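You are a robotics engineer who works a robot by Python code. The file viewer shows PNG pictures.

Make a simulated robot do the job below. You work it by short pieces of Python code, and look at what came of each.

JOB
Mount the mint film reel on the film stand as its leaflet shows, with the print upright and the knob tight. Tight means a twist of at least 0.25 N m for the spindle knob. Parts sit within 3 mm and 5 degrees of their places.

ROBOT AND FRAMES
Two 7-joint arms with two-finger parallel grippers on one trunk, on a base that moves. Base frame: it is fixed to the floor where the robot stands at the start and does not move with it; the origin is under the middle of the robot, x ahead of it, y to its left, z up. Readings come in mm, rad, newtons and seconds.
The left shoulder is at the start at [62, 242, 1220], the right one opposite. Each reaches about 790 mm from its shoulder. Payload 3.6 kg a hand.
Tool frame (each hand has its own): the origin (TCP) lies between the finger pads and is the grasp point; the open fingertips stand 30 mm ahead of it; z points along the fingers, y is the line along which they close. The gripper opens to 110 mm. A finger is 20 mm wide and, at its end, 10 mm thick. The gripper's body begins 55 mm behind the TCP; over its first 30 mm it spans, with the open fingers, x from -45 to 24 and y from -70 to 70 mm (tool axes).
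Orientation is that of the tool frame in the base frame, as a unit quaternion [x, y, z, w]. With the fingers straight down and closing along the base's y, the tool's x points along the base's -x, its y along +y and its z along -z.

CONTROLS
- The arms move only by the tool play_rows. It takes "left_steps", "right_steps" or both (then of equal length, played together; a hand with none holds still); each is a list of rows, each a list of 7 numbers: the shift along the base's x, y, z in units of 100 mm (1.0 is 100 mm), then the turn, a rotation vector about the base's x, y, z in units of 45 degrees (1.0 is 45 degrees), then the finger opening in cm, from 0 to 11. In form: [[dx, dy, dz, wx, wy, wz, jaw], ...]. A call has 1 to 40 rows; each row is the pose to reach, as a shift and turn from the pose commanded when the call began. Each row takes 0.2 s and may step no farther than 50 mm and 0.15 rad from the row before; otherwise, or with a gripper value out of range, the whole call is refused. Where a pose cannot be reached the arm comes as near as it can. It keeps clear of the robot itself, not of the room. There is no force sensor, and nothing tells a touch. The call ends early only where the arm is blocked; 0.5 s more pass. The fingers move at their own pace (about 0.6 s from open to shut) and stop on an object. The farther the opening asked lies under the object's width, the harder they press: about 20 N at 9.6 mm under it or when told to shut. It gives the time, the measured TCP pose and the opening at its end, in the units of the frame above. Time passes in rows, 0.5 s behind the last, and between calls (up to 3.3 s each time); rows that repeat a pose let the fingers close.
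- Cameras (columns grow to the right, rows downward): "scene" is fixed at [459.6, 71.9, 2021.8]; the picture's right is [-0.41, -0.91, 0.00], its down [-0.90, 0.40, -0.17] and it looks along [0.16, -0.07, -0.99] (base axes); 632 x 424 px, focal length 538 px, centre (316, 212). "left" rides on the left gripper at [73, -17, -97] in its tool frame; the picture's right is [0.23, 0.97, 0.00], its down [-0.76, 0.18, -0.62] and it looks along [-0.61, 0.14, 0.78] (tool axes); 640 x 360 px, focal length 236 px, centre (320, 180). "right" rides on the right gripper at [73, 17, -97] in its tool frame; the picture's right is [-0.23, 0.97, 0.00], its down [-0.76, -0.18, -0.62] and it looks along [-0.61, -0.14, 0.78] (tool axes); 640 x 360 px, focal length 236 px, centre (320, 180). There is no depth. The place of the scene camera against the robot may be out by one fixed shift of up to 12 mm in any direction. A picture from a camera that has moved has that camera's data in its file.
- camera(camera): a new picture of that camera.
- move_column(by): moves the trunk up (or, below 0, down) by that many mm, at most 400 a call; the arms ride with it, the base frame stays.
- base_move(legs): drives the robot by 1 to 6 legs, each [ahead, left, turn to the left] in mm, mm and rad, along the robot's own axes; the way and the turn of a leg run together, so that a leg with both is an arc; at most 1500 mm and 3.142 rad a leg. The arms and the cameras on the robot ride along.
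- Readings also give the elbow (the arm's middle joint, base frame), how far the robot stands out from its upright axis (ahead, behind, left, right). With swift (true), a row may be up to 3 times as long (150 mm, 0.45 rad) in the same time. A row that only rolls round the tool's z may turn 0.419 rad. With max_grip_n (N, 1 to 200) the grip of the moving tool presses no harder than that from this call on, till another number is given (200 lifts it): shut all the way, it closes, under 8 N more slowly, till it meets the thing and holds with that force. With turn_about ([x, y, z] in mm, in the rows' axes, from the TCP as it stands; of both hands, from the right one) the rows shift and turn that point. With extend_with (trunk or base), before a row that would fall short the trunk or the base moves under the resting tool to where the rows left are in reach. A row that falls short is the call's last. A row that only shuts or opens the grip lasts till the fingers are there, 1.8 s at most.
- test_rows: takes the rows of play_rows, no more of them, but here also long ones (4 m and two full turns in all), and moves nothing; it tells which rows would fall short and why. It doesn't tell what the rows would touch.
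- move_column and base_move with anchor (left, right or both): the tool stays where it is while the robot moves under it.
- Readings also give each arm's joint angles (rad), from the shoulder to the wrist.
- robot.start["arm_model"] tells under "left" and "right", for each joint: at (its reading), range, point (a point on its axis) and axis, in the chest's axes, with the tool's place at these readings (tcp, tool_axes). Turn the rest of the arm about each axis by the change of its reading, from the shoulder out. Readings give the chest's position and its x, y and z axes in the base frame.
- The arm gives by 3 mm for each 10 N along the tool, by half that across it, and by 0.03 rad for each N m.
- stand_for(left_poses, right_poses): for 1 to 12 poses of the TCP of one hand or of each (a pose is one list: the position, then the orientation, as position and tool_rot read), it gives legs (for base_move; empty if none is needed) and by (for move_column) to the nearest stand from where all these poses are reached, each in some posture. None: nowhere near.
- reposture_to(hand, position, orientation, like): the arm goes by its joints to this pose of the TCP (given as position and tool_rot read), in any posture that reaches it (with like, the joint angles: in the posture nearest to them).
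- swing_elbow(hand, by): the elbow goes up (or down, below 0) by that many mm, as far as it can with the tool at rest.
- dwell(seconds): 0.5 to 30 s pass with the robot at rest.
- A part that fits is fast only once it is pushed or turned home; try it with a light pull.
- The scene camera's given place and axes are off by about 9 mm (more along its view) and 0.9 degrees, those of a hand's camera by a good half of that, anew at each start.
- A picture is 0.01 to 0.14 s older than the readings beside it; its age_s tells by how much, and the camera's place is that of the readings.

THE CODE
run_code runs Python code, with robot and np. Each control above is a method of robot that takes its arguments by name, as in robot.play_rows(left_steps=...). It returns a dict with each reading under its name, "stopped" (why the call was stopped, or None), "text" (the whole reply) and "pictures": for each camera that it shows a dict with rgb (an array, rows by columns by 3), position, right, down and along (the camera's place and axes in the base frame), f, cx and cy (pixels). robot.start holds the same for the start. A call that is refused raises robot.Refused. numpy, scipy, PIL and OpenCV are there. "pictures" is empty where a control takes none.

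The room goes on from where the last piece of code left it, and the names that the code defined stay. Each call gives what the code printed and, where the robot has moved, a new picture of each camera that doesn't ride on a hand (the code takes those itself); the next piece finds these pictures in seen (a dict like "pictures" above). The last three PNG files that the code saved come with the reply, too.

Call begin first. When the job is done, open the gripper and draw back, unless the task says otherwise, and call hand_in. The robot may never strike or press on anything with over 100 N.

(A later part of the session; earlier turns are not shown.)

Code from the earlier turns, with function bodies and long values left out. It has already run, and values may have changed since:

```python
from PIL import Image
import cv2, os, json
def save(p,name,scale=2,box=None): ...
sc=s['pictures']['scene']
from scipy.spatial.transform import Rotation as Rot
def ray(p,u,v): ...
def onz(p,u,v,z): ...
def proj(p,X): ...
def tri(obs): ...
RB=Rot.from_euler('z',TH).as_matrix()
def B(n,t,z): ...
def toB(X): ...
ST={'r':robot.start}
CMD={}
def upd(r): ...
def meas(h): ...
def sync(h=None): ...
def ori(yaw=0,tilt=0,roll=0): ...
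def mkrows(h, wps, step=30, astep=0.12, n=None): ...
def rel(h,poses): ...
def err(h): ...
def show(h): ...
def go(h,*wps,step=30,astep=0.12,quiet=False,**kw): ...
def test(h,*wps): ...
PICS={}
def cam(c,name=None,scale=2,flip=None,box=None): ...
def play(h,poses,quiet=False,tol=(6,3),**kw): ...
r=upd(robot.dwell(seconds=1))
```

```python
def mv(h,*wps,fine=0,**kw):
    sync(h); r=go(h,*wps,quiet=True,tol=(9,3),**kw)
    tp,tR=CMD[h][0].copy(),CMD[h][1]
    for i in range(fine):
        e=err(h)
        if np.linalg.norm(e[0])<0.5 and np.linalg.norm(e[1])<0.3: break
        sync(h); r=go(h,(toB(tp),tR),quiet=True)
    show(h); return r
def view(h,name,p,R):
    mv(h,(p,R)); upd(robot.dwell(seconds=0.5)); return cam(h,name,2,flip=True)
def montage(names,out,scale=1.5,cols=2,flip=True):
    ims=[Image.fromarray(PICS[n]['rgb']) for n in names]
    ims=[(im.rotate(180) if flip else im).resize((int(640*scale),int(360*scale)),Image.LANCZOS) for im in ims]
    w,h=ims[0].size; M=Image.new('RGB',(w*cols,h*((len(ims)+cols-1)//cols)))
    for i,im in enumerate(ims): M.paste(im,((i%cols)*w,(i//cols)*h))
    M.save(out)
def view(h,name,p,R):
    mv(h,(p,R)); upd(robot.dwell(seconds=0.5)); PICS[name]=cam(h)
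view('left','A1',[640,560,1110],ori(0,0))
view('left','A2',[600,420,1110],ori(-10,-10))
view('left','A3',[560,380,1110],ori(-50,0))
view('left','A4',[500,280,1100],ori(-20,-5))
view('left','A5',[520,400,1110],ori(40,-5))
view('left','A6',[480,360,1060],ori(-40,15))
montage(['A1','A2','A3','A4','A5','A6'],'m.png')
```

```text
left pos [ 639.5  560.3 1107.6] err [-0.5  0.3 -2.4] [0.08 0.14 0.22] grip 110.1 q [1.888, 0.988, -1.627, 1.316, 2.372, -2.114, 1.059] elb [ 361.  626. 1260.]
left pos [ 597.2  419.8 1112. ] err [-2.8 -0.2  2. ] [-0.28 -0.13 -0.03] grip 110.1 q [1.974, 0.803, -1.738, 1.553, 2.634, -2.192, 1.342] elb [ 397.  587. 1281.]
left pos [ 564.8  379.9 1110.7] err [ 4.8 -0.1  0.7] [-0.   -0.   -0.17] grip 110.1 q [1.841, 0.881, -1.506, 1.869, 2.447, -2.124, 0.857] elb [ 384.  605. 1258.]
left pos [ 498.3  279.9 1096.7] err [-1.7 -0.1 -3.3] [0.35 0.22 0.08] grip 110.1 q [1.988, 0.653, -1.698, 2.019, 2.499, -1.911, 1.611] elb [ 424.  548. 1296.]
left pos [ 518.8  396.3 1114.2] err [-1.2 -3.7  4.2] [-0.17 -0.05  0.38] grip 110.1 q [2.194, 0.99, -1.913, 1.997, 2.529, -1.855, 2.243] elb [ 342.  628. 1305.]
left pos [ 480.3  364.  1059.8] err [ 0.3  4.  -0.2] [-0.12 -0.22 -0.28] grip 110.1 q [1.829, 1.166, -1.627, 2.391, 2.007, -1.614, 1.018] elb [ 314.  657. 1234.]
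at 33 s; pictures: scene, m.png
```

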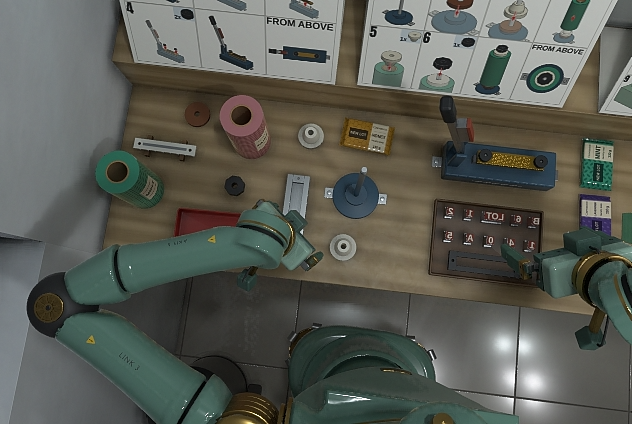

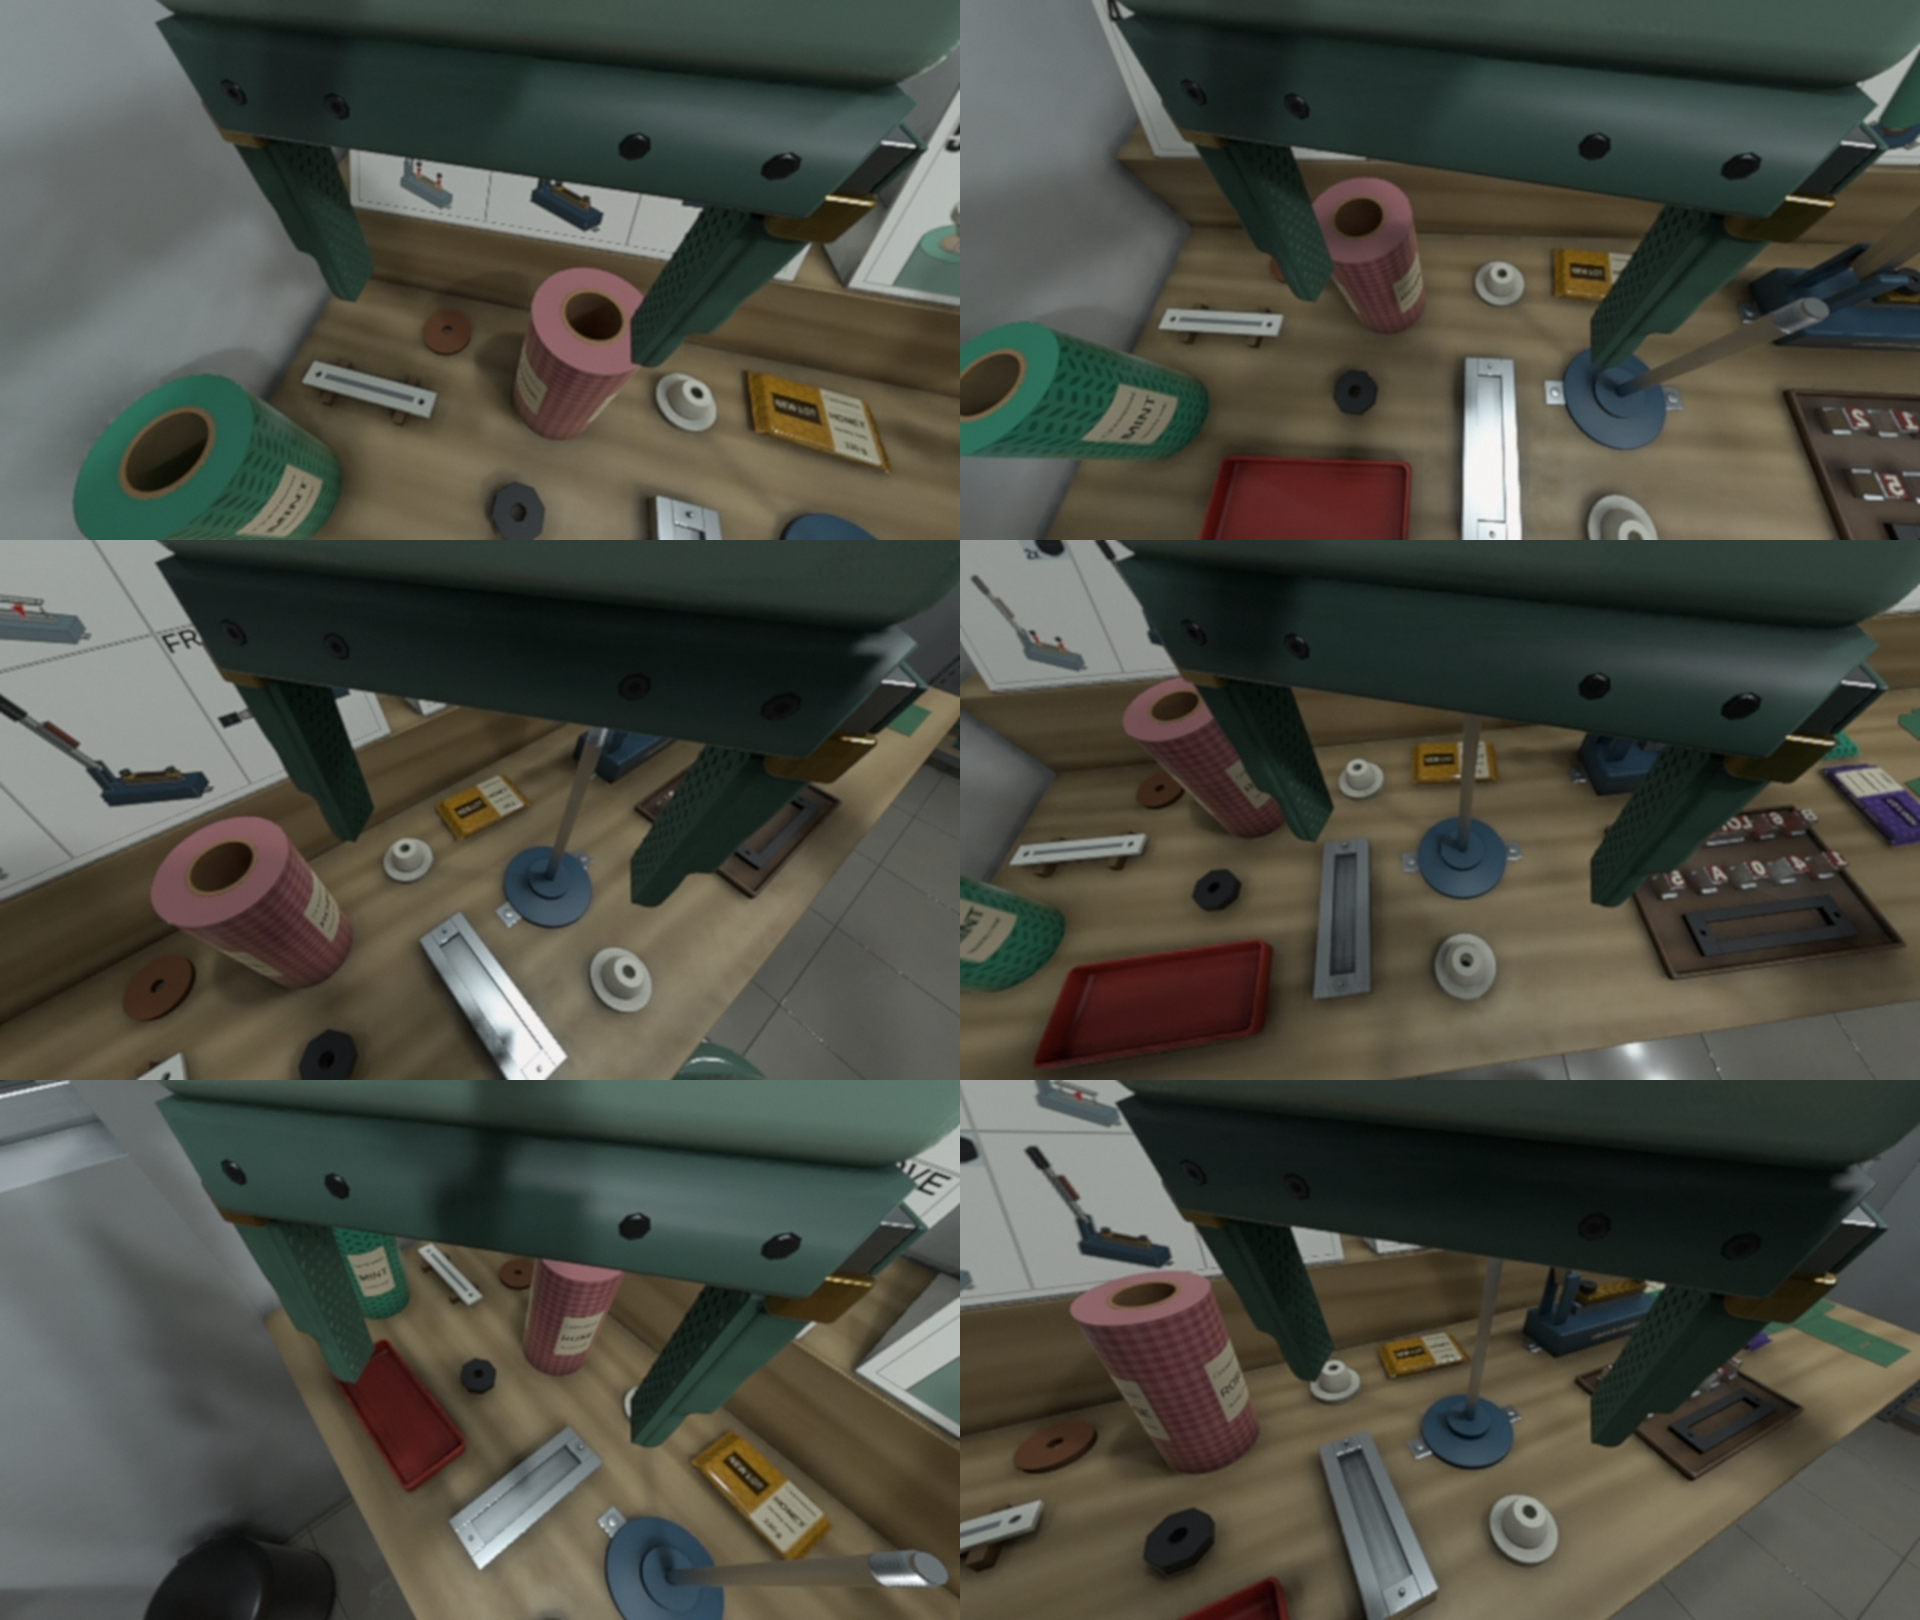

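```python
view('left','A7',[520,330,1110],ori(-50,10))
mv('left',([470,480,1150],ori(0,0)))
view('right','B0',[470,200,1180],ori(85,30))
view('right','B1',[520,230,1130],ori(60,0))
view('right','B2',[560,330,1130],ori(40,-5)) if False else None
view('right','B3',[500,190,1110],ori(20,5))
view('right','B4',[600,130,1160],ori(80,5))
view('right','B5',[470,130,1050],ori(45,20))
montage(['A7','B0','B1','B3','B4','B5'],'m.png')
```

```text
left pos [ 519.1  329.1 1110.7] err [-0.9 -0.9  0.7] [ 0.42 -0.18 -0.35] grip 110.1 q [1.946, 0.927, -1.599, 2.143, 2.286, -1.78, 0.895] elb [ 371.  612. 1272.]
left pos [ 470.   480.  1149.9] err [-0.   0.  -0.1] [-0.5   0.1   0.11] grip 110.1 q [2.293, 1.297, -1.826, 2.136, 2.66, -2.187, 1.621] elb [ 263.  673. 1275.]
STOPPED None
clock: 38.8
left_position: [650.0, 168.2, 1150.1]
left_tool_rot: [0.267, 0.964, -0.003, -0.002]
left_grip_width: 110.1
left_joint angles: [2.295, 1.293, -1.826, 2.136, 2.663, -2.19, 1.623]
left_elbow: [575.5, 442.7, 1276.4]
right_position: [476.4, -132.2, 1195.9]
right_tool_rot: [-0.287, 0.926, 0.076, 0.235]
right_grip_width: 110.1
right_joint angles: [2.271, 0.541, -1.67, 2.131, -1.585, 1.21, -3.007]
right_elbow: [224.7, -408.9, 1373.0]
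right hand out of reach, approached as far as the arm can: row 8 (row 8: joint 7 at its end (1 is at the shoulder); short by 22.0 mm and 0.105 rad)
right joints allow a turn about the tool's z of: [5.934, 0.0]
trunk travel left (down, up): [-335.0, 428.0]
robot x, y, heading: [162.5, 66.3, -0.534]
stands out: [438.0, 324.0, 603.0, 438.0]
chest position: [199.5, 42.3, 1221.5]
chest axes: [[0.851, -0.5117, -0.1183], [0.5153, 0.857, 0.0], [0.1014, -0.061, 0.993]]
right pos [ 476.3  132.6 1195.9] err [  6.3 -67.4  15.9] [ -1.29   0.69 -19.4 ] grip 110.1 q [2.271, 0.541, -1.67, 2.131, -1.585, 1.21, -3.007] elb [ 403. -234. 1373.]
Traceback (most recent call last):
  File "code10", line 19, in view
    mv(h,(p,R)); upd(robot.dwell(seconds=0.5)); PICS[name]=cam(h)
    ~~^^^^^^^^^
  File "code10", line 3, in mv
    sync(h); r=go(h,*wps,quiet=True,tol=(9,3),**kw)
               ~~^^^^^^^^^^^^^^^^^^^^^^^^^^^^^^^^^^
  File "code6", line 39, in go
    return play(h,mkrows(h,wps,step,astep),quiet=quiet,**kw)
  File "code9", line 13, in play
    print('STOPPED',r['stopped']); print(r['text']); show(h); sync(h); raise RuntimeError('stopped')
                                                                       ^^^^^^^^^^^^^^^^^^^^^^^^^^^^^
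RuntimeError: stopped
at 39 s; pictures: scene
```

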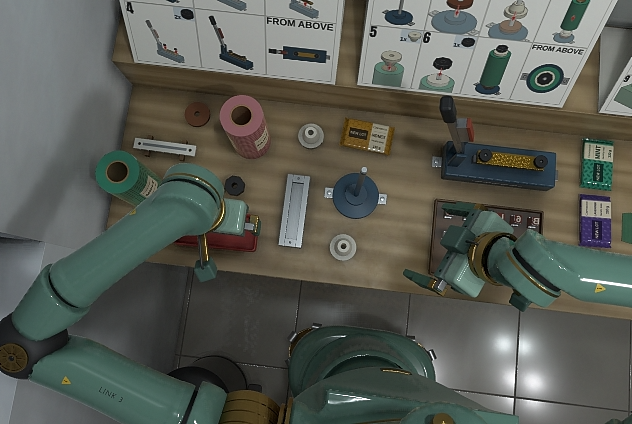

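```python
from scipy.optimize import least_squares
AM=robot.start['arm_model']
def fk(h,q,chest=None,pts=False):
    m=AM[h]; R=np.eye(3); t=np.zeros(3); P=[]
    for i in range(7):
        a=np.array(m['axis'][i]);a=a/np.linalg.norm(a); c=np.array(m['point'][i])
        P.append(R@c+t)
        Ri=Rot.from_rotvec(a*(q[i]-m['at'][i])).as_matrix()
        t=t+R@(c-Ri@c); R=R@Ri
    p=R@np.array(m['tcp'])+t; Q=R@np.array(m['tool_axes']).T
    r=ST['r']; C=np.array(r['chest axes']).T; c0=np.array(r['chest position'])+(0 if chest is None else RB@np.array(chest,float))
    if pts: return np.array([toB(C@x+c0) for x in P+[p]])
    return C@p+c0,Rot.from_matrix(C@Q)
def ik(h,p,R,q0,chest=None,w=0.3):
    p=RB@np.array(p,float); rg=np.array(AM[h]['range']); q0=np.clip(np.array(q0,float),rg[:,0]+.02,rg[:,1]-.02)
    def f(q):
        a,A=fk(h,q,chest); return np.r_[a-p,300*(A*R.inv()).as_rotvec(),w*(q-q0)]
    s=least_squares(f,q0,bounds=(rg[:,0]+.01,rg[:,1]-.01),max_nfev=60)
    return s.x,np.linalg.norm(s.fun[:6])
def sols(h,p,R,N=14,chest=None):
    rg=np.array(AM[h]['range']); out=[]; rs=np.random.RandomState(0)
    for i in range(N):
        q0=np.r_[rs.uniform(0.8,2.3),rs.uniform(.3,1.1),rs.uniform(-1.8,-.4),1.7,rs.uniform(-2.5,2.5,3)]
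        q,e=ik(h,p,R,q0,chest)
        if e<1.5: out.append(q); print(q.round(2),'elb',fk(h,q,chest,True)[3].round(),'margin',np.minimum(q-rg[:,0],rg[:,1]-q).min().round(2))
    return out
for h in ['left','right']:
    a,A=fk(h,ST['r'][h+'_joint angles']); print(a-meas(h)[0],np.degrees((A*meas(h)[1].inv()).as_rotvec()))
sync()
PICS['B0']=cam('right','B0',2,flip=True)
print('right'); sols('right',[607,238,1000],ori(45,45));
print('right v'); sols('right',[607,238,1080],ori(45,0));
print('left'); sols('left',[607,238,900],ori(-40,45));
```

```text
[ 0.049 -0.815  0.781] [-0.007 -0.012 -0.096]
[-0.303  0.341  0.759] [ 0.103 -0.037 -0.019]
right
[ 1.34  0.22 -1.45  1.75  1.05 -1.28  1.18] elb [ 462. -142. 1117.] margin 0.62
[ 1.53  0.22 -1.67  1.75  1.06 -1.11  1.3 ] elb [ 475. -142. 1168.] margin 0.62
[ 2.25 -0.21 -2.5   1.75 -2.85  0.4  -0.95] elb [ 436.  -21. 1361.] margin 0.01
[ 1.46  0.22 -1.58  1.75  1.06 -1.18  1.25] elb [ 471. -143. 1147.] margin 0.63
[ 1.05  0.13 -1.12  1.75  0.99 -1.51  0.98] elb [ 427. -118. 1042.] margin 0.53
[ 1.04  0.13 -1.11  1.75  0.99 -1.52  0.97] elb [ 425. -116. 1040.] margin 0.53
[ 0.52 -0.39 -0.48  1.75  0.62 -1.84  0.35] elb [304.  29. 969.] margin 0.01
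[ 1.56  0.22 -1.7   1.75 -2.67  1.09 -2.41] elb [ 476. -141. 1176.] margin 0.19
[ 1.87  0.12 -2.05  1.75 -2.55  0.79 -1.98] elb [ 479. -114. 1264.] margin 0.31
[ 2.05  0.   -2.26  1.75 -2.57  0.61 -1.64] elb [ 467.  -80. 1313.] margin 0.29
[ 1.92  0.09 -2.11  1.75 -2.55  0.74 -1.9 ] elb [ 477. -106. 1277.] margin 0.31
[ 1.7   0.19 -1.86  1.75 -2.6   0.96 -2.23] elb [ 480. -133. 1216.] margin 0.26
[ 0.93  0.07 -0.99  1.75  0.95 -1.6   0.89] elb [ 407. -100. 1016.] margin 0.47
right v
[ 1.75 -0.19 -1.47  0.98  2.27 -2.06  1.08] elb [ 469.  -14. 1240.] margin 0.21
[ 1.89 -0.2  -1.72  0.98 -1.89  1.85  2.92] elb [ 464.  -13. 1275.] margin 0.08
[ 1.78 -0.19 -1.53  0.98  2.3  -2.02  1.05] elb [ 468.  -15. 1247.] margin 0.21
[ 2.   -0.22 -1.92  0.98  2.58 -1.7   0.84] elb [ 455.   -7. 1301.] margin 0.18
[ 1.54 -0.25 -1.1   0.98  2.09 -2.43  1.27] elb [ 463.   -0. 1190.] margin 0.15
[ 1.77 -0.19 -1.52  0.98  2.29 -2.02  1.06] elb [ 468.  -15. 1247.] margin 0.21
[ 1.63 -0.21 -1.27  0.98  2.16 -2.26  1.18] elb [ 467.   -9. 1211.] margin 0.19
[ 1.55 -0.25 -1.12  0.98  2.09 -2.41  1.26] elb [ 464.   -1. 1192.] margin 0.16
[ 1.51 -0.27 -1.04  0.98  2.06 -2.5   1.3 ] elb [ 461.    4. 1182.] margin 0.14
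left
[ 1.15  0.77 -1.53  1.94  0.8  -0.88  1.  ] elb [ 378.  578. 1095.] margin 0.57
[ 1.18  0.77 -1.56  1.94  0.79 -0.87  1.02] elb [ 381.  578. 1100.] margin 0.57
[ 1.12  0.77 -1.49  1.94  0.81 -0.9   0.97] elb [ 375.  577. 1089.] margin 0.57
[ 0.72  0.66 -0.98  1.94  0.91 -1.13  0.67] elb [ 329.  554. 1013.] margin 0.57
[ 0.7   0.65 -0.95  1.94  0.92 -1.14  0.65] elb [ 326.  551. 1009.] margin 0.57
[ 0.37  0.3  -0.45  1.94  0.94 -1.46  0.31] elb [270. 462. 934.] margin 0.57
[ 0.99  0.75 -1.32  1.94 -2.8   0.96 -2.78] elb [ 361.  574. 1065.] margin 0.06
[ 1.34  0.76 -1.77  1.94 -2.83  0.79 -2.39] elb [ 397.  576. 1130.] margin 0.03
[ 1.41  0.75 -1.85  1.94 -2.85  0.76 -2.31] elb [ 403.  573. 1143.] margin 0.01
[ 1.41  0.75 -1.85  1.94 -2.85  0.76 -2.31] elb [ 403.  573. 1143.] margin 0.01
[ 1.39  0.75 -1.82  1.94 -2.85  0.77 -2.33] elb [ 401.  574. 1139.] margin 0.02
[ 0.91  0.74 -1.23  1.94  0.87 -1.    0.82] elb [ 353.  570. 1052.] margin 0.57
at 39 s; pictures: B0.png
```

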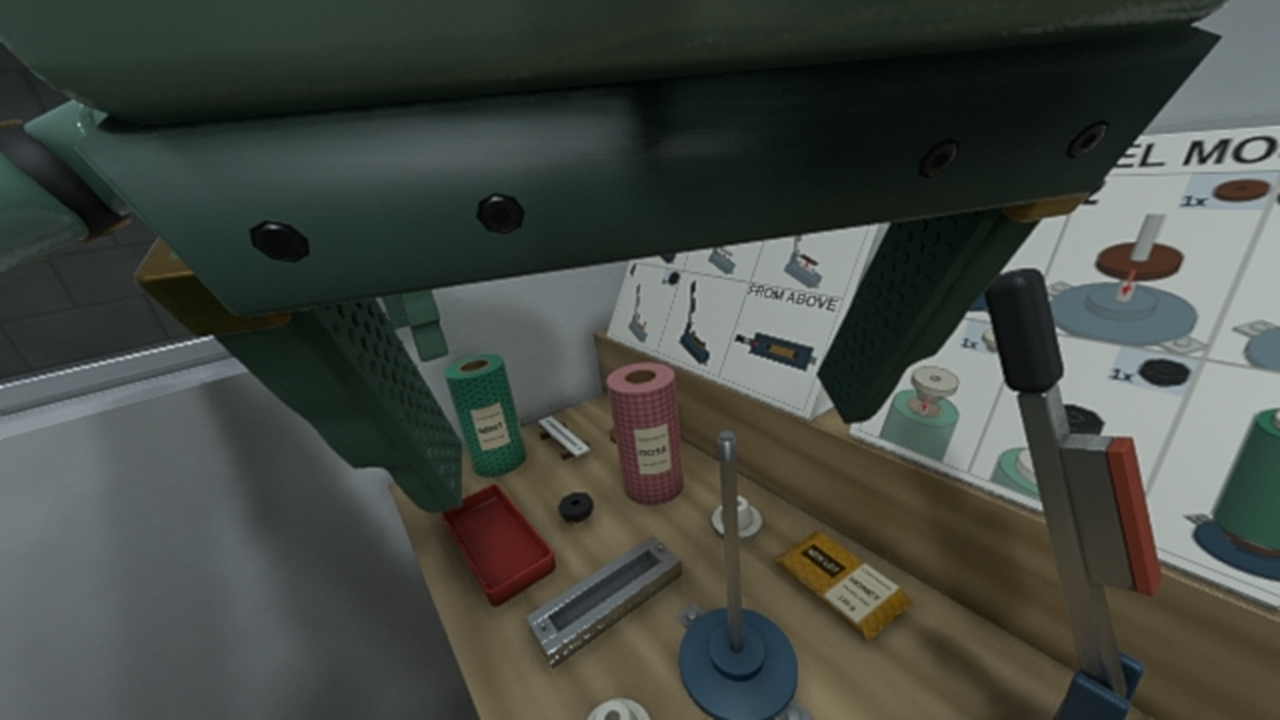

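```python
mv('right',([440,-40,1280],ori(20,15)))
q,e=ik('right',[450,-40,1280],ori(30,20),[1.9,0.6,-1.5,1.9,2.0,-1.9,1.3]);print(q,e,fk('right',q,None,True)[3])
def repost(h,p,R,like):
    r=upd(robot.reposture_to(hand=h,position=list(map(float,RB@np.array(p,float))),orientation=list(map(float,R.as_quat())),like=list(map(float,like))))
    sync(); show(h); print(r['stopped']); return r
repost('right',[450,-40,1280],ori(30,20),q)
```

```text
right pos [ 437.7  -41.  1281.7] err [-2.3 -1.   1.7] [0.42 0.32 0.14] grip 110.1 q [2.656, 0.881, -1.726, 2.164, -1.552, 1.908, -2.819] elb [ 300. -322. 1400.]
[ 2.363  0.929 -1.407  2.183  2.735 -2.011  1.505] 0.0004735427264445206 [ 329.92  -335.007 1354.62 ]
right pos [ 450.   -40.5 1278.7] err [0. 0. 0.] [0. 0. 0.] grip 110.1 q [2.384, 0.929, -1.426, 2.178, 2.737, -2.002, 1.492] elb [ 329. -333. 1355.]
None
at 46 s; pictures: scene
```

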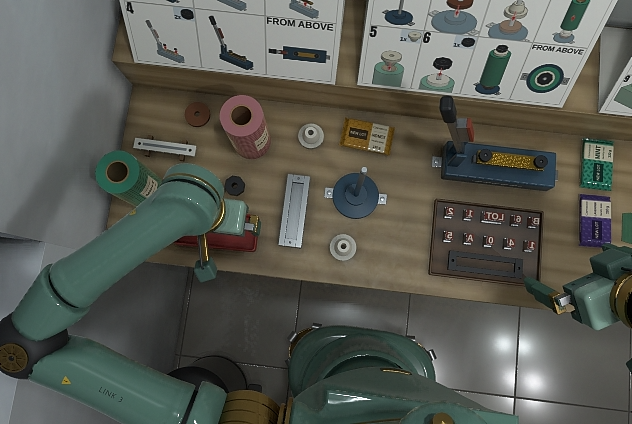

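```python
def ok(h,*wps):
    sync(h); ps=mkrows(h,wps,step=60,astep=0.25)
    t=robot.test_rows(**{h+'_steps':rel(h,ps)})
    g='every row is in reach' in t['text']
    if not g: print(t['text'])
    return g
def view(h,name,p,R):
    if not ok(h,(p,R)): return
    mv(h,(p,R)); upd(robot.dwell(seconds=0.5)); PICS[name]=cam(h)
view('right','B1',[470,260,1130],ori(90,35))
view('right','B2',[520,230,1130],ori(60,0))
view('right','B3',[500,210,1110],ori(10,5))
view('right','B4',[590,150,1160],ori(85,10))
view('right','B5',[470,130,1050],ori(45,20))
view('right','B6',[500,170,1000],ori(50,40))
montage([n for n in ['B1','B2','B3','B4','B5','B6'] if n in PICS],'m.png')
```

```text
right pos [ 471.6  258.7 1132.4] err [ 1.6 -1.3  2.4] [ 0.08  0.21 -0.36] grip 110.1 q [1.571, 0.164, -1.255, 1.883, 1.92, -1.52, 0.576] elb [ 478. -123. 1196.]
right pos [ 518.7  231.8 1129.5] err [-1.3  1.8 -0.5] [0.16 0.   0.03] grip 110.1 q [1.972, -0.063, -1.6, 1.419, 2.473, -1.902, 1.044] elb [ 465.  -52. 1312.]
right pos [ 498.9  210.1 1108.7] err [-1.1  0.1 -1.3] [-0.05  0.45  0.07] grip 110.1 q [2.138, 0.002, -1.801, 1.655, 2.4, -1.564, 1.85] elb [ 448.  -75. 1356.]
right pos [ 591.1  149.  1160.5] err [ 1.1 -1.   0.5] [0.02 0.16 0.29] grip 110.1 q [1.85, 0.22, -1.419, 1.438, 2.398, -1.962, 0.405] elb [ 470. -145. 1283.]
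right pos [ 468.7  131.1 1053. ] err [-1.3  1.1  3. ] [ 0.3  -0.01 -0.01] grip 110.1 q [1.778, 0.417, -1.634, 2.234, 1.78, -1.574, 1.543] elb [ 464. -201. 1251.]
right pos [501.  171.6 996.7] err [ 1.   1.6 -3.3] [-0.13 -0.   -0.48] grip 110.1 q [1.454, 0.443, -1.648, 2.208, 1.096, -1.361, 1.426] elb [ 451. -206. 1156.]
at 61 s; pictures: scene, m.png
```

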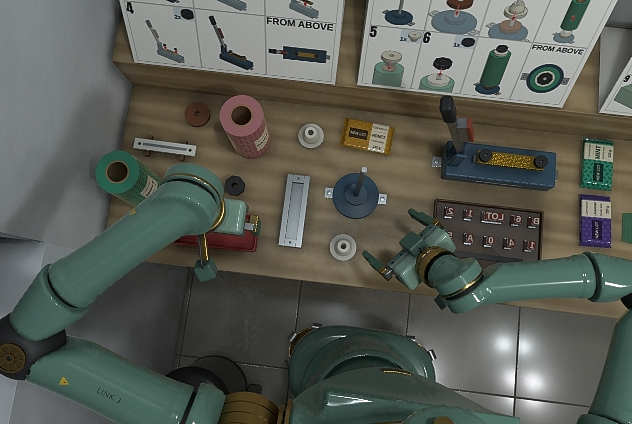

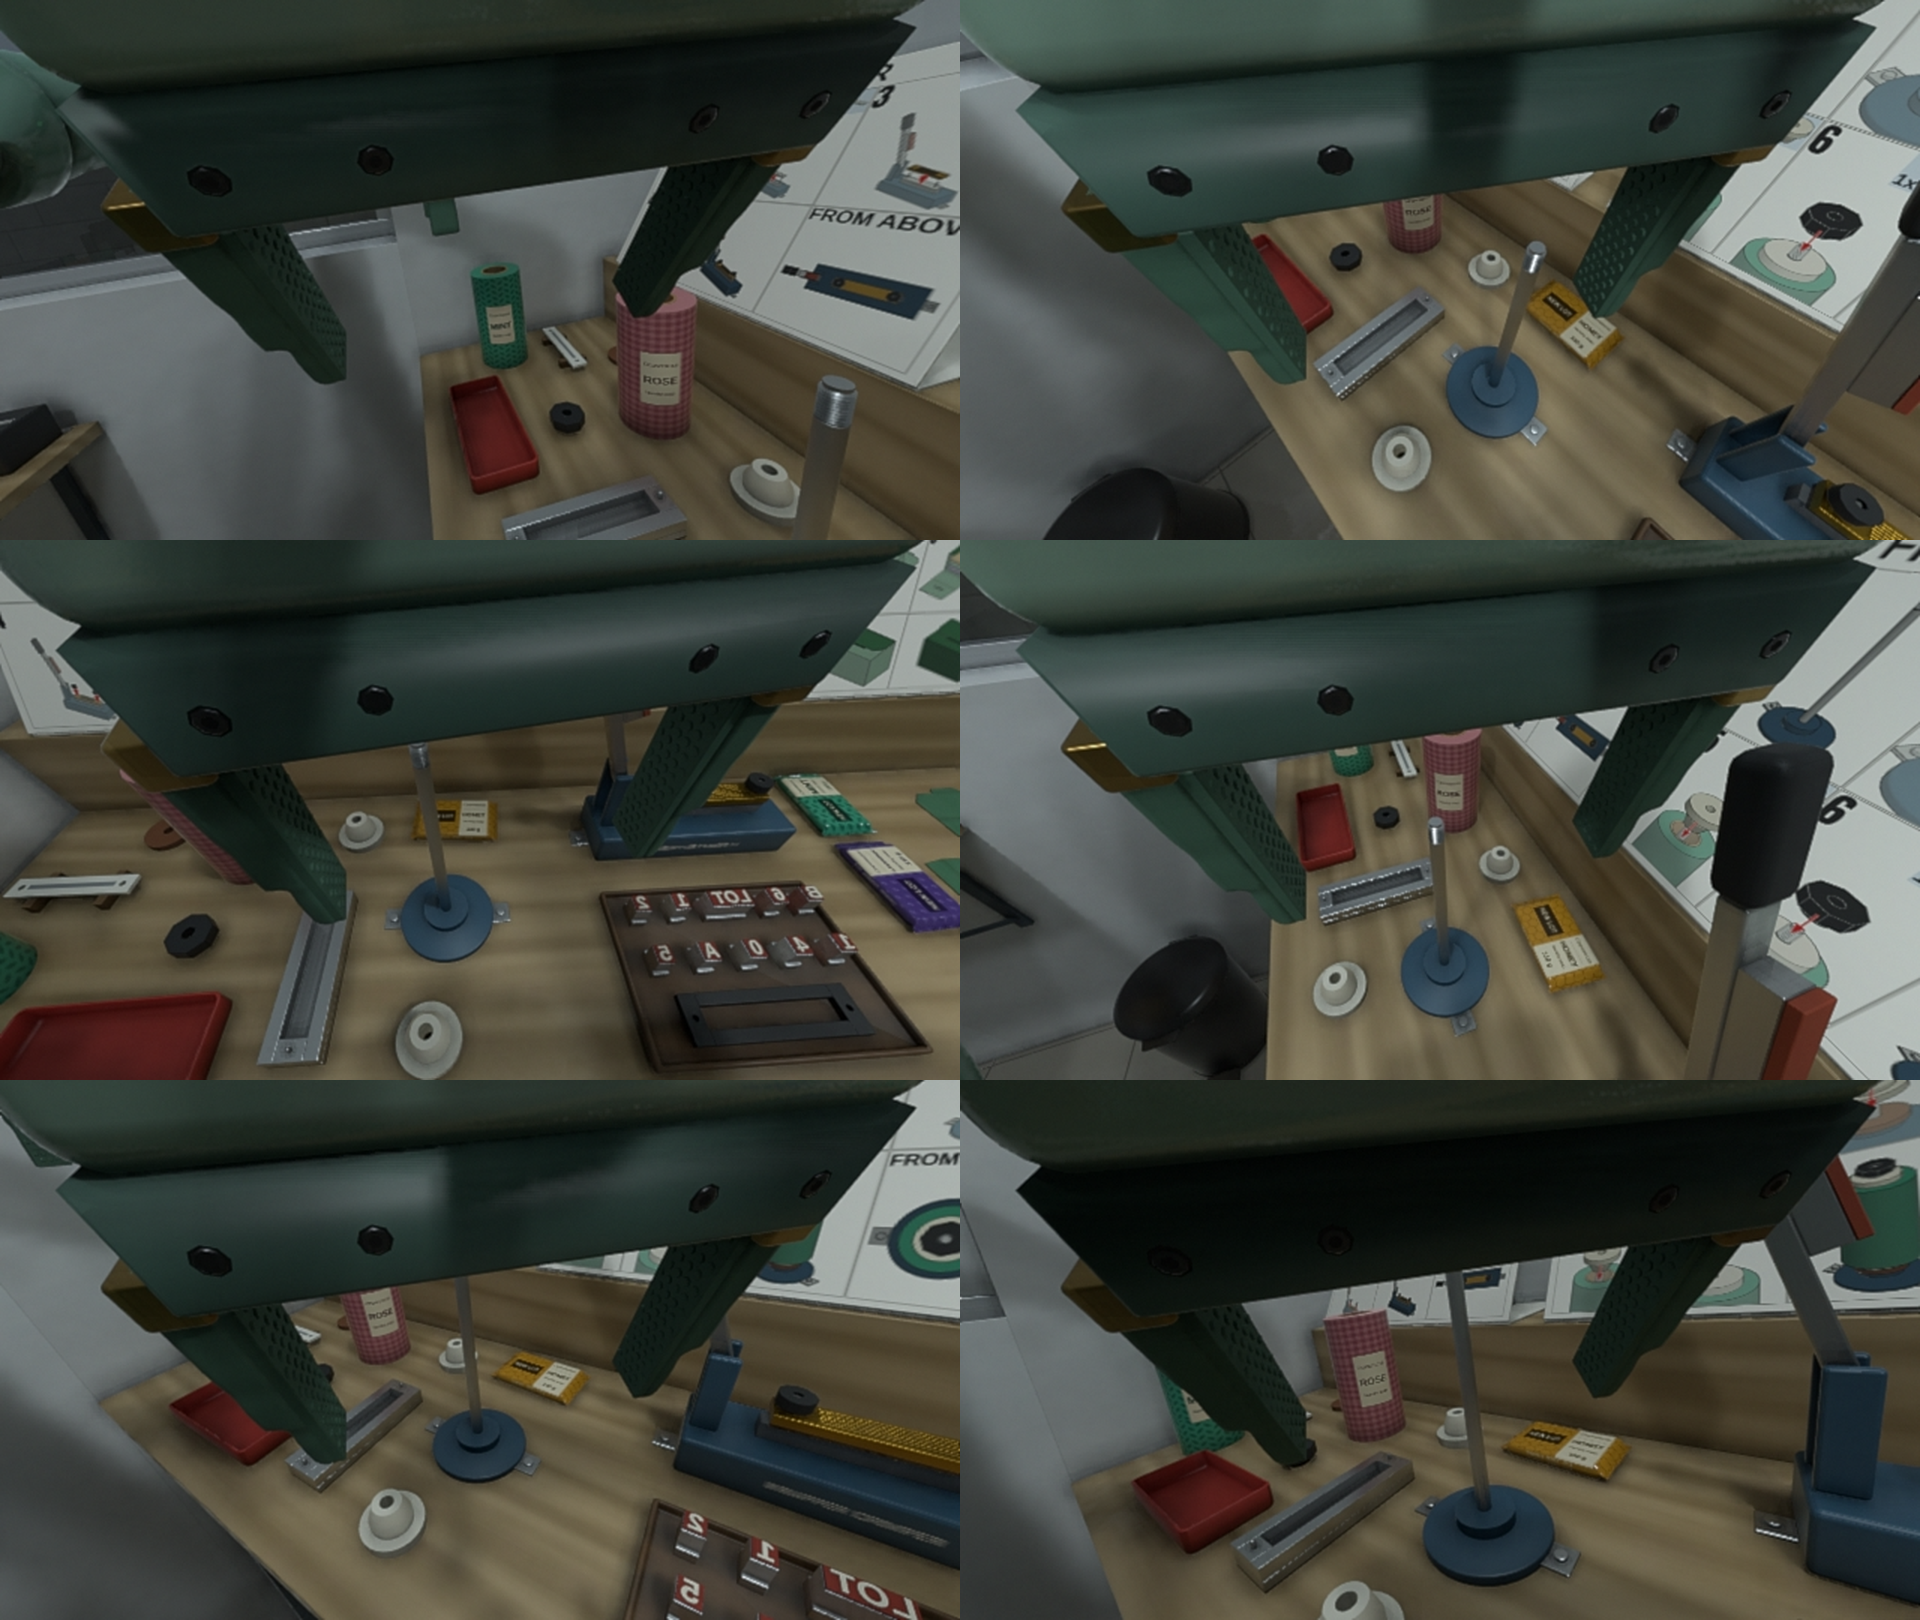

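```python
from PIL import ImageDraw
PICS['S']=sc
def mp(name,x,y,ox,oy,s=1.5): return (PICS[name],640-(x-ox)/s,360-(y-oy)/s)
F={}
F['cn']=tri([mp('A3',629,971,0,540),mp('A4',1466,959,960,540),mp('A6',1529,1511,960,1080),mp('B2',1399,451,960,0),mp('B3',425,1030,0,540),mp('B5',386,1501,0,1080)])
F['cf']=tri([mp('A1',697,393,0,0),mp('A2',1501,273,960,0),mp('A3',405,848,0,540),mp('A6',1333,1367,960,1080),mp('B1',768,470,0,0),mp('B4',1499,853,960,540)])
F['knob']=tri([mp('A1',517,512,0,0),mp('A2',1354,391,960,0),mp('A4',1214,887,960,540),mp('A6',1178,1534,960,1080),mp('B1',567,411,0,0)])
F['wash']=tri([mp('A1',447,331,0,0),mp('A3',156,985,0,540),mp('A6',1054,1443,960,1080),mp('A5',517,1272,0,1080)])
F['bar1']=tri([mp('A1',318,373,0,0),mp('A2',1173,319,960,0),mp('A4',1027,853,960,540)])
F['bar2']=tri([mp('A1',421,401,0,0),mp('A2',1269,324,960,0),mp('A4',1130,844,960,540),mp('A6',1015,1518,960,1080)])
F['sp']=tri([mp('A2',1815,307,960,0),mp('A5',928,1568,0,1080),mp('B1',838,383,0,0),mp('B2',1536,247,960,0),mp('B4',1436,822,960,540)])
F['pink']=tri([mp('A1',594,318,0,0),mp('A2',1358,217,960,0),mp('A3',222,866,0,540),mp('A6',1143,1294,960,1080)])
F['mint']=tri([mp('A1',168,455,0,0),mp('B1',495,269,0,0),mp('l1',928,461,0,0,3)])
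F['ch1']=tri([mp('A1',689,514,0,0),mp('A3',444,931,0,540),mp('A4',1344,846,960,540),mp('A5',581,1445,0,1080),mp('B1',660,494,0,0)])
F['ch2']=tri([mp('A3',539,1068,0,540),mp('A4',1342,984,960,540),mp('A6',1401,1591,960,1080),mp('B3',289,1050,0,540)])
for k,(X,e) in F.items(): print(k,toB(X).round(1),e)
def crop(p,uv,r=16,s=4):
    M=np.array([[s,0,-(uv[0]-r-0.5)*s-0.5],[0,s,-(uv[1]-r-0.5)*s-0.5]])
    return cv2.warpAffine(p['rgb'],M,(2*r*s,2*r*s),flags=cv2.INTER_CUBIC)
V=['A1','A2','A3','A4','A5','A6','A7','l1','B0','B1','B2','B3','B4','B5','B6']
M=Image.new('RGB',(128*len(V),128*len(F)))
for i,k in enumerate(F):
    for j,v in enumerate(V):
        im=Image.fromarray(crop(PICS[v],proj(PICS[v],F[k][0]))); d=ImageDraw.Draw(im); d.text((2,2),k+' '+v,fill=(255,255,0)); d.ellipse((63,63,65,65),fill=(255,0,0))
        M.paste(im,(128*j,128*i))
M.save('m.png')
```

```text
cn [491.3 261.6 856.8] [0.5, 4.9, 1.5, 0.9, 4.0, 1.9]
cf [737.1 362.7 855.1] [2.6, 1.9, 1.8, 3.2, 2.7, 1.7]
knob [602.3 518.4 840.6] [3.0, 0.7, 2.9, 2.3, 2.0]
wash [756.6 628.8 835.3] [2.0, 1.7, 1.3, 1.1]
bar1 [673.2 745.7 841.6] [2.5, 1.6, 3.0]
bar2 [670.9 629.5 841.3] [2.3, 0.8, 1.6, 0.9]
sp [ 615.1  247.  1060.6] [2.0, 1.6, 2.2, 1.2, 1.1]
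pink [710.1 495.7 993.1] [2.5, 0.7, 1.0, 1.6]
mint [569.3 721.1 990.7] [1.8, 2.3, 3.4]
ch1 [633.9 379.  843.1] [1.6, 3.4, 1.5, 4.4, 2.1]
ch2 [486.7 376.8 849.2] [0.9, 4.1, 1.4, 6.1]
at 61 s; pictures: m.png
```

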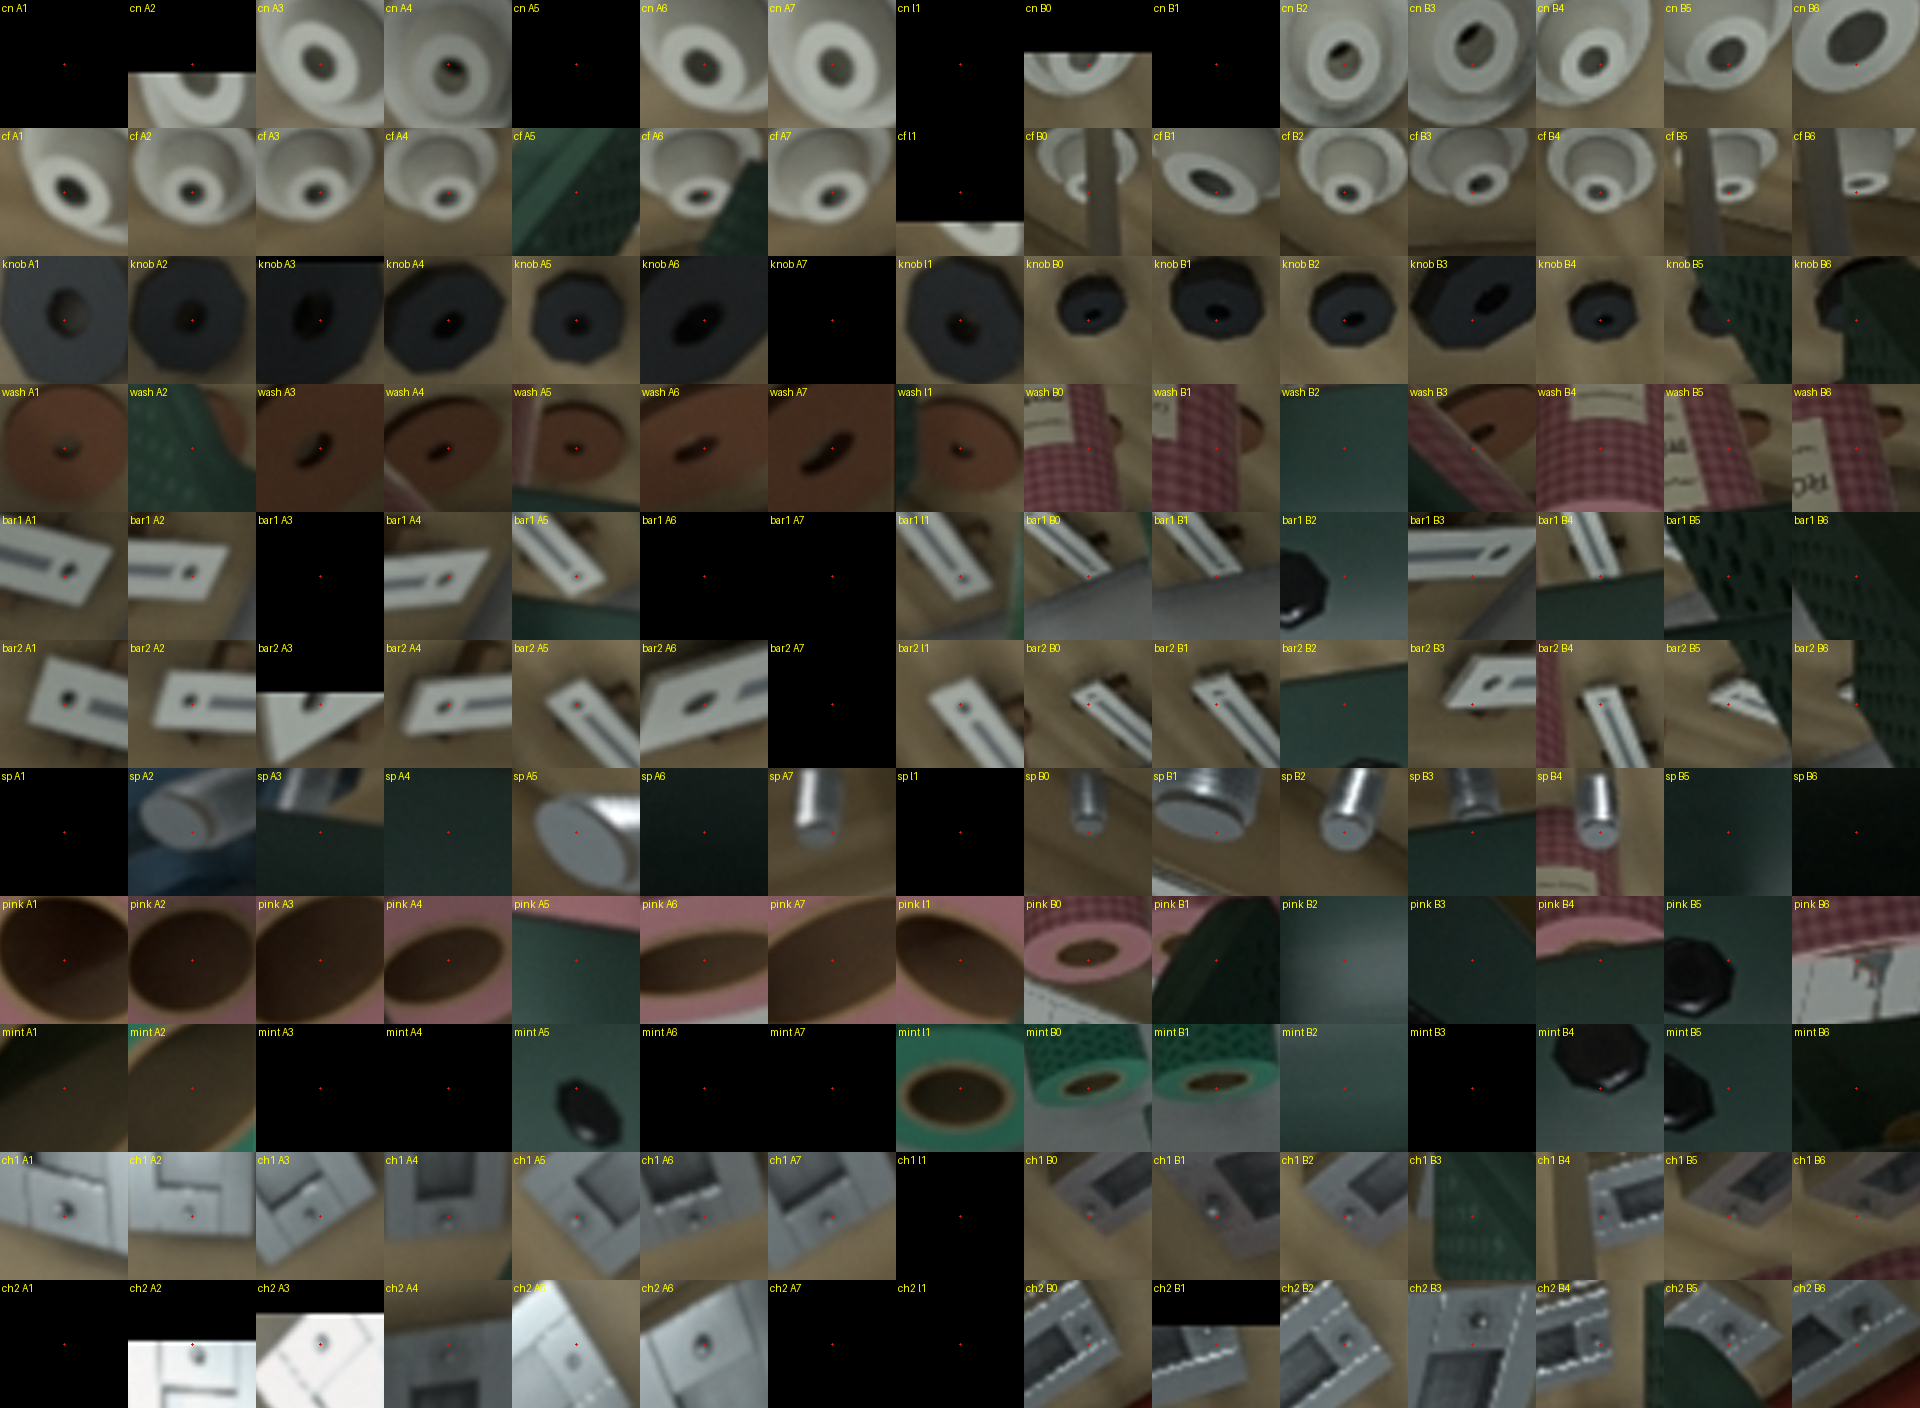

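```python
picks=dict(
cn=[(319,63),(451,75),(702,67),(836,67),(1344,60),(1475,44),(1593,61),(1726,54),(1857,37)],
cf=[(71,193),(192,193),(315,194),(448,197),(700,196),(833,196),(1210,184),(1347,193),(1480,184),(1597,193),(1729,189),(1860,183)],
knob=[(69,314),(190,317),(313,315),(448,324),(577,324),(698,323),(963,326),(1093,314),(1217,312),(1353,319),(1492,299),(1604,319)],
wash=[(66,447),(313,449),(439,451),(574,448),(696,448),(827,452),(960,450),(1482,433)],
bar1=[(68,570),(190,572),(445,579),(578,578),(962,579),(1499,552)],
bar2=[(68,698),(189,700),(444,706),(577,705),(699,702),(964,707),(1093,696),(1218,692),(1492,683),(1603,697)],
sp=[(178,820),(581,845),(816,835),(1089,825),(1202,819),(1345,833),(1599,835)],
pink=[(191,961),(444,964),(1087,953)],
mint=[(956,1097),(1092,1083),(1217,1081)],
ch1=[(65,1210),(189,1211),(311,1214),(447,1218),(577,1222),(694,1219),(827,1218),(1090,1211),(1212,1205),(1350,1215),(1602,1212)],
ch2=[(198,1355),(322,1342),(448,1356),(573,1361),(702,1344),(1086,1332),(1346,1339),(1479,1321),(1594,1340),(1728,1331)])
OBS=[]
for k,l_ in picks.items():
    for x,y in l_:
        v=V[x//128]; uv=proj(PICS[v],F[k][0])+np.array([(x%128-64)/4,(y%128-64)/4]); OBS.append((k,v,uv))
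for k,(x,y) in dict(cn=(1030,738),cf=(932,397),knob=(704,554),wash=(591,341),bar1=(418,430),bar2=(570,450),sp=(1092,508),pink=(724,346),mint=(352,515),ch1=(895,535),ch2=(870,727)).items(): OBS.append((k,'S',np.array([x/3,y/3])))
CAMOF={v:('left' if v[0] in 'Al' else 'right') for v in V}; CAMOF['S']='scene'
def corr(p,c):
    Rm=np.array([p['right'],p['down'],p['along']]).T
    Rm=Rot.from_matrix(Rm).as_matrix()
    R2=Rm@Rot.from_rotvec(c[3:6]).as_matrix()
    q=dict(p); q['position']=np.array(p['position'])+Rm@c[:3]; q['right'],q['down'],q['along']=R2.T
    if len(c)>6: q['f']=p['f']*(1+c[6])
    return q
def BA(usef=False,usek=False,perview=True):
    keys=list(F); cams=['left','right','scene']; views=sorted({o[1] for o in OBS}-{'S'})
    x0=np.r_[np.zeros(24),np.concatenate([F[k][0] for k in keys]),np.zeros(6*len(views))]
    def f(x,raw=False):
        C={c:x[8*i:8*i+8] for i,c in enumerate(cams)}; X={k:x[24+3*i:27+3*i] for i,k in enumerate(keys)}; pv=x[24+3*len(keys):].reshape(-1,6)
        P={v:corr(corr(PICS[v],pv[i]),C[CAMOF[v]]) for i,v in enumerate(views)}; P['S']=corr(PICS['S'],C['scene'])
        res=[]
        for k,v,uv in OBS:
            p=P[v]; a=proj(p,X[k]); c0=np.array([p['cx'],p['cy']]); d=(a-c0)/p['f']; a=c0+(a-c0)*(1+C[CAMOF[v]][7]*(d@d)); res.append(a-uv)
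        if raw: return C,X,np.array(res),pv
        pri=[C[c]/np.array([4,4,4,.007,.007,.007,.01 if usef else 1e-5,.02 if usek else 1e-5])/(2 if c=='scene' else 1) for c in cams]
        return np.r_[np.ravel(res)/0.3,np.ravel(pri),np.ravel(pv/np.array([.3,.3,.3,.0015,.0015,.0015])*(1 if perview else 100))]
    s=least_squares(f,x0,x_scale='jac',loss='soft_l1',f_scale=2,max_nfev=30)
    C,X,res,pv=f(s.x,True); cov=np.linalg.inv(s.jac.T@s.jac)
    print('rms',np.sqrt((res**2).mean()),'cost',s.cost,'pv',pv.std(0)*[1,1,1,1000,1000,1000])
    for i,c in enumerate(cams): print(c,C[c][:3],np.degrees(C[c][3:6]),C[c][6:],'sd',np.sqrt(np.diag(cov))[8*i:8*i+3])
    for k in keys: print(k,toB(X[k]).round(1),end='; ')
    print()
    return C,X,res
C1,X1,res1=BA(); C2,X2,res2=BA(True,True)
```

```text
rms 0.1815274802929108 cost 53.62170637388192 pv [0.171 0.125 0.205 0.839 1.135 0.451]
left [ 4.256 -1.833 -0.724] [ 0.135  0.169 -0.608] [-0.  0.] sd [0.498 0.764 0.775]
right [3.896 2.    5.853] [-0.113  0.01  -0.141] [ 0. -0.] sd [0.651 1.014 0.686]
scene [-3.289 -4.507 15.085] [-0.101 -0.34  -0.53 ] [0. 0.] sd [3.309 2.866 2.95 ]
cn [492.1 265.4 855.9]; cf [735.2 368.  855.8]; knob [597.1 520.9 842.8]; wash [754.  634.  830.6]; bar1 [665.5 748.4 840.6]; bar2 [664.6 632.8 839.9]; sp [ 611.8  251.3 1062. ]; pink [708.8 501.7 990.5]; mint [564.7 723.7 990.7]; ch1 [629.8 382.3 845.3]; ch2 [486.7 380.8 845.7]; 
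rms 0.17722652994057536 cost 49.74396599279686 pv [0.161 0.116 0.175 0.824 1.198 0.473]
left [ 4.261 -2.333  0.535] [ 0.134  0.155 -0.604] [-0.003 -0.   ] sd [0.57  0.808 1.115]
right [3.936 1.313 5.802] [-0.136  0.031 -0.133] [ 0.002 -0.001] sd [0.677 1.066 0.83 ]
scene [-2.237 -3.424 -0.28 ] [-0.055 -0.394 -0.528] [0.015 0.009] sd [3.326 3.009 7.25 ]
cn [492.  265.5 855.6]; cf [734.7 368.  855.7]; knob [596.9 520.6 842.7]; wash [753.4 633.5 830.8]; bar1 [664.8 747.3 841.2]; bar2 [664.2 632.2 840. ]; sp [ 611.7  251.4 1061.3]; pink [708.6 501.6 990. ]; mint [564.6 723.4 990.1]; ch1 [629.5 382.2 845.2]; ch2 [486.6 380.8 845.5];
at 61 s; pictures: none, as the robot has not moved
```

```python
from scipy.ndimage import map_coordinates, gaussian_filter
CAL=C1
def K(v):
    return corr(PICS[v],CAL[CAMOF[v]])
def shot(c,name):
    PICS[name]=robot.camera(camera=c)['pictures'][c]; CAMOF[name]=c
    if c!='scene': TOOL[name]={h:meas(h) for h in ['left','right']}
    return K(name)
TOOL={}
def pb(p,Xb): return proj(p,np.array(Xb,float)@RB.T)
def circ(c,r,n=48,ax=None):
    a=np.linspace(0,2*np.pi,n,endpoint=False)
    if ax is None: u,w=np.array([1.,0,0]),np.array([0,1.,0])
    else:
        ax=np.array(ax,float)/np.linalg.norm(ax); u=np.cross(ax,[0.3,0.5,0.81]);u/=np.linalg.norm(u);w=np.cross(ax,u)
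    return np.array(c,float)+r*(np.outer(np.cos(a),u)+np.outer(np.sin(a),w))
def tile(v,center,curves,half=40,size=380,gain=1.0,flip=True):
    p=K(v); uv=pb(p,center); dist=(RB@np.array(center,float)-p['position'])@p['along']
    r=max(8,half*p['f']/max(dist,1)*1.1); s=size/2/r
    M=np.array([[s,0,-(uv[0]-r-0.5)*s-0.5],[0,s,-(uv[1]-r-0.5)*s-0.5]])
    im=cv2.warpAffine(p['rgb'],M,(size,size),flags=cv2.INTER_CUBIC)
    im=np.clip(im.astype(float)*gain,0,255).astype(np.uint8)
    cols=[(255,0,0),(255,255,0),(0,255,255),(255,0,255),(0,255,0),(80,120,255),(255,150,0)]
    for i,c in enumerate(curves):
        for a in (pb(p,c)-uv+r)*s:
            if np.all(np.abs(a)<5000): cv2.circle(im,(int(round((a[0]-.5)*8)),int(round((a[1]-.5)*8))),8,cols[i%7],-1,cv2.LINE_AA,3)
    if flip and CAMOF[v]!='scene': im=im[::-1,::-1].copy()
    cv2.putText(im,v,(3,14),0,.5,(255,255,0),1); return im
def sheet(tiles,out,cols=5):
    s=tiles[0].shape[0]; rows=(len(tiles)+cols-1)//cols; M=np.zeros((rows*s,min(cols,len(tiles))*s,3),np.uint8)
    for i,t in enumerate(tiles): M[(i//cols)*s:(i//cols+1)*s,(i%cols)*s:(i%cols+1)*s]=t
    Image.fromarray(M).save(out)
def samp(img,uv): return np.stack([map_coordinates(img[...,c],[uv[...,1]-.5,uv[...,0]-.5],order=1,mode='nearest') for c in range(3)],-1)
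# table height by plane sweep on bare wood
def sweep(v1,v2,n0,n1,t0,t1):
    g=np.stack(np.meshgrid(np.arange(n0,n1,1.),np.arange(t0,t1,1.)),-1); out=[]
    zs=np.arange(815,840,1.)
    for z in zs:
        X=np.concatenate([g,np.full(g.shape[:2]+(1,),z)],-1).reshape(-1,3)
        a=[samp(PICS[v]['rgb'].astype(float),pb(K(v),X)).sum(-1).reshape(g.shape[:2]) for v in (v1,v2)]
        a=[gaussian_filter(x,1.5)-gaussian_filter(x,10) for x in a]
        out.append(np.corrcoef(a[0].ravel(),a[1].ravel())[0,1])
    return zs[np.argmax(out)],round(max(out),2)
print(sweep('A3','B3',430,550,130,215),sweep('B2','B5',430,550,130,215),sweep('A1','A6',540,650,420,480),sweep('A2','A6',540,650,420,480),sweep('B4','B5',500,660,110,170))
P={k:toB(v) for k,v in X1.items()}
def cone_curves(c,z0,top=855.9,rt=12.5,rh=6,rf=27,tf=7,rb=17):
    return [circ([c[0],c[1],top],rt,24),circ([c[0],c[1],top],rh,12),circ([c[0],c[1],z0+tf],rf,36),circ([c[0],c[1],z0],rf,36),circ([c[0],c[1],z0+tf],rb,24)]
z0=827
T=[tile(v,P['cn']-[0,0,15],cone_curves(P['cn'],z0)) for v in ['A3','A4','A6','B2','B5']]
T+=[tile(v,P['cf']-[0,0,15],cone_curves(P['cf'],z0)) for v in ['A1','A3','A6','B1','B6']]
w=P['wash'];T+=[tile(v,w,[circ([w[0],w[1],832],27),circ([w[0],w[1],z0],27),circ([w[0],w[1],832],6,12)],gain=1.6) for v in ['A1','A3','A6','A7','l1']]
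w=P['sp'];T+=[tile(v,[w[0],w[1],840],[circ([w[0],w[1],835],49),circ([w[0],w[1],z0],49),circ([w[0],w[1],845],22),circ([w[0],w[1],845],5.5,12)],half=60,gain=1.6) for v in ['A4','A6','B2','B5','B6']]
sheet(T,'m.png')
```

```text
(np.float64(815.0), np.float64(0.3)) (np.float64(823.0), np.float64(0.34)) (np.float64(839.0), np.float64(0.4)) (np.float64(824.0), np.float64(0.81)) (np.float64(826.0), np.float64(0.72))
at 61 s; pictures: m.png
```

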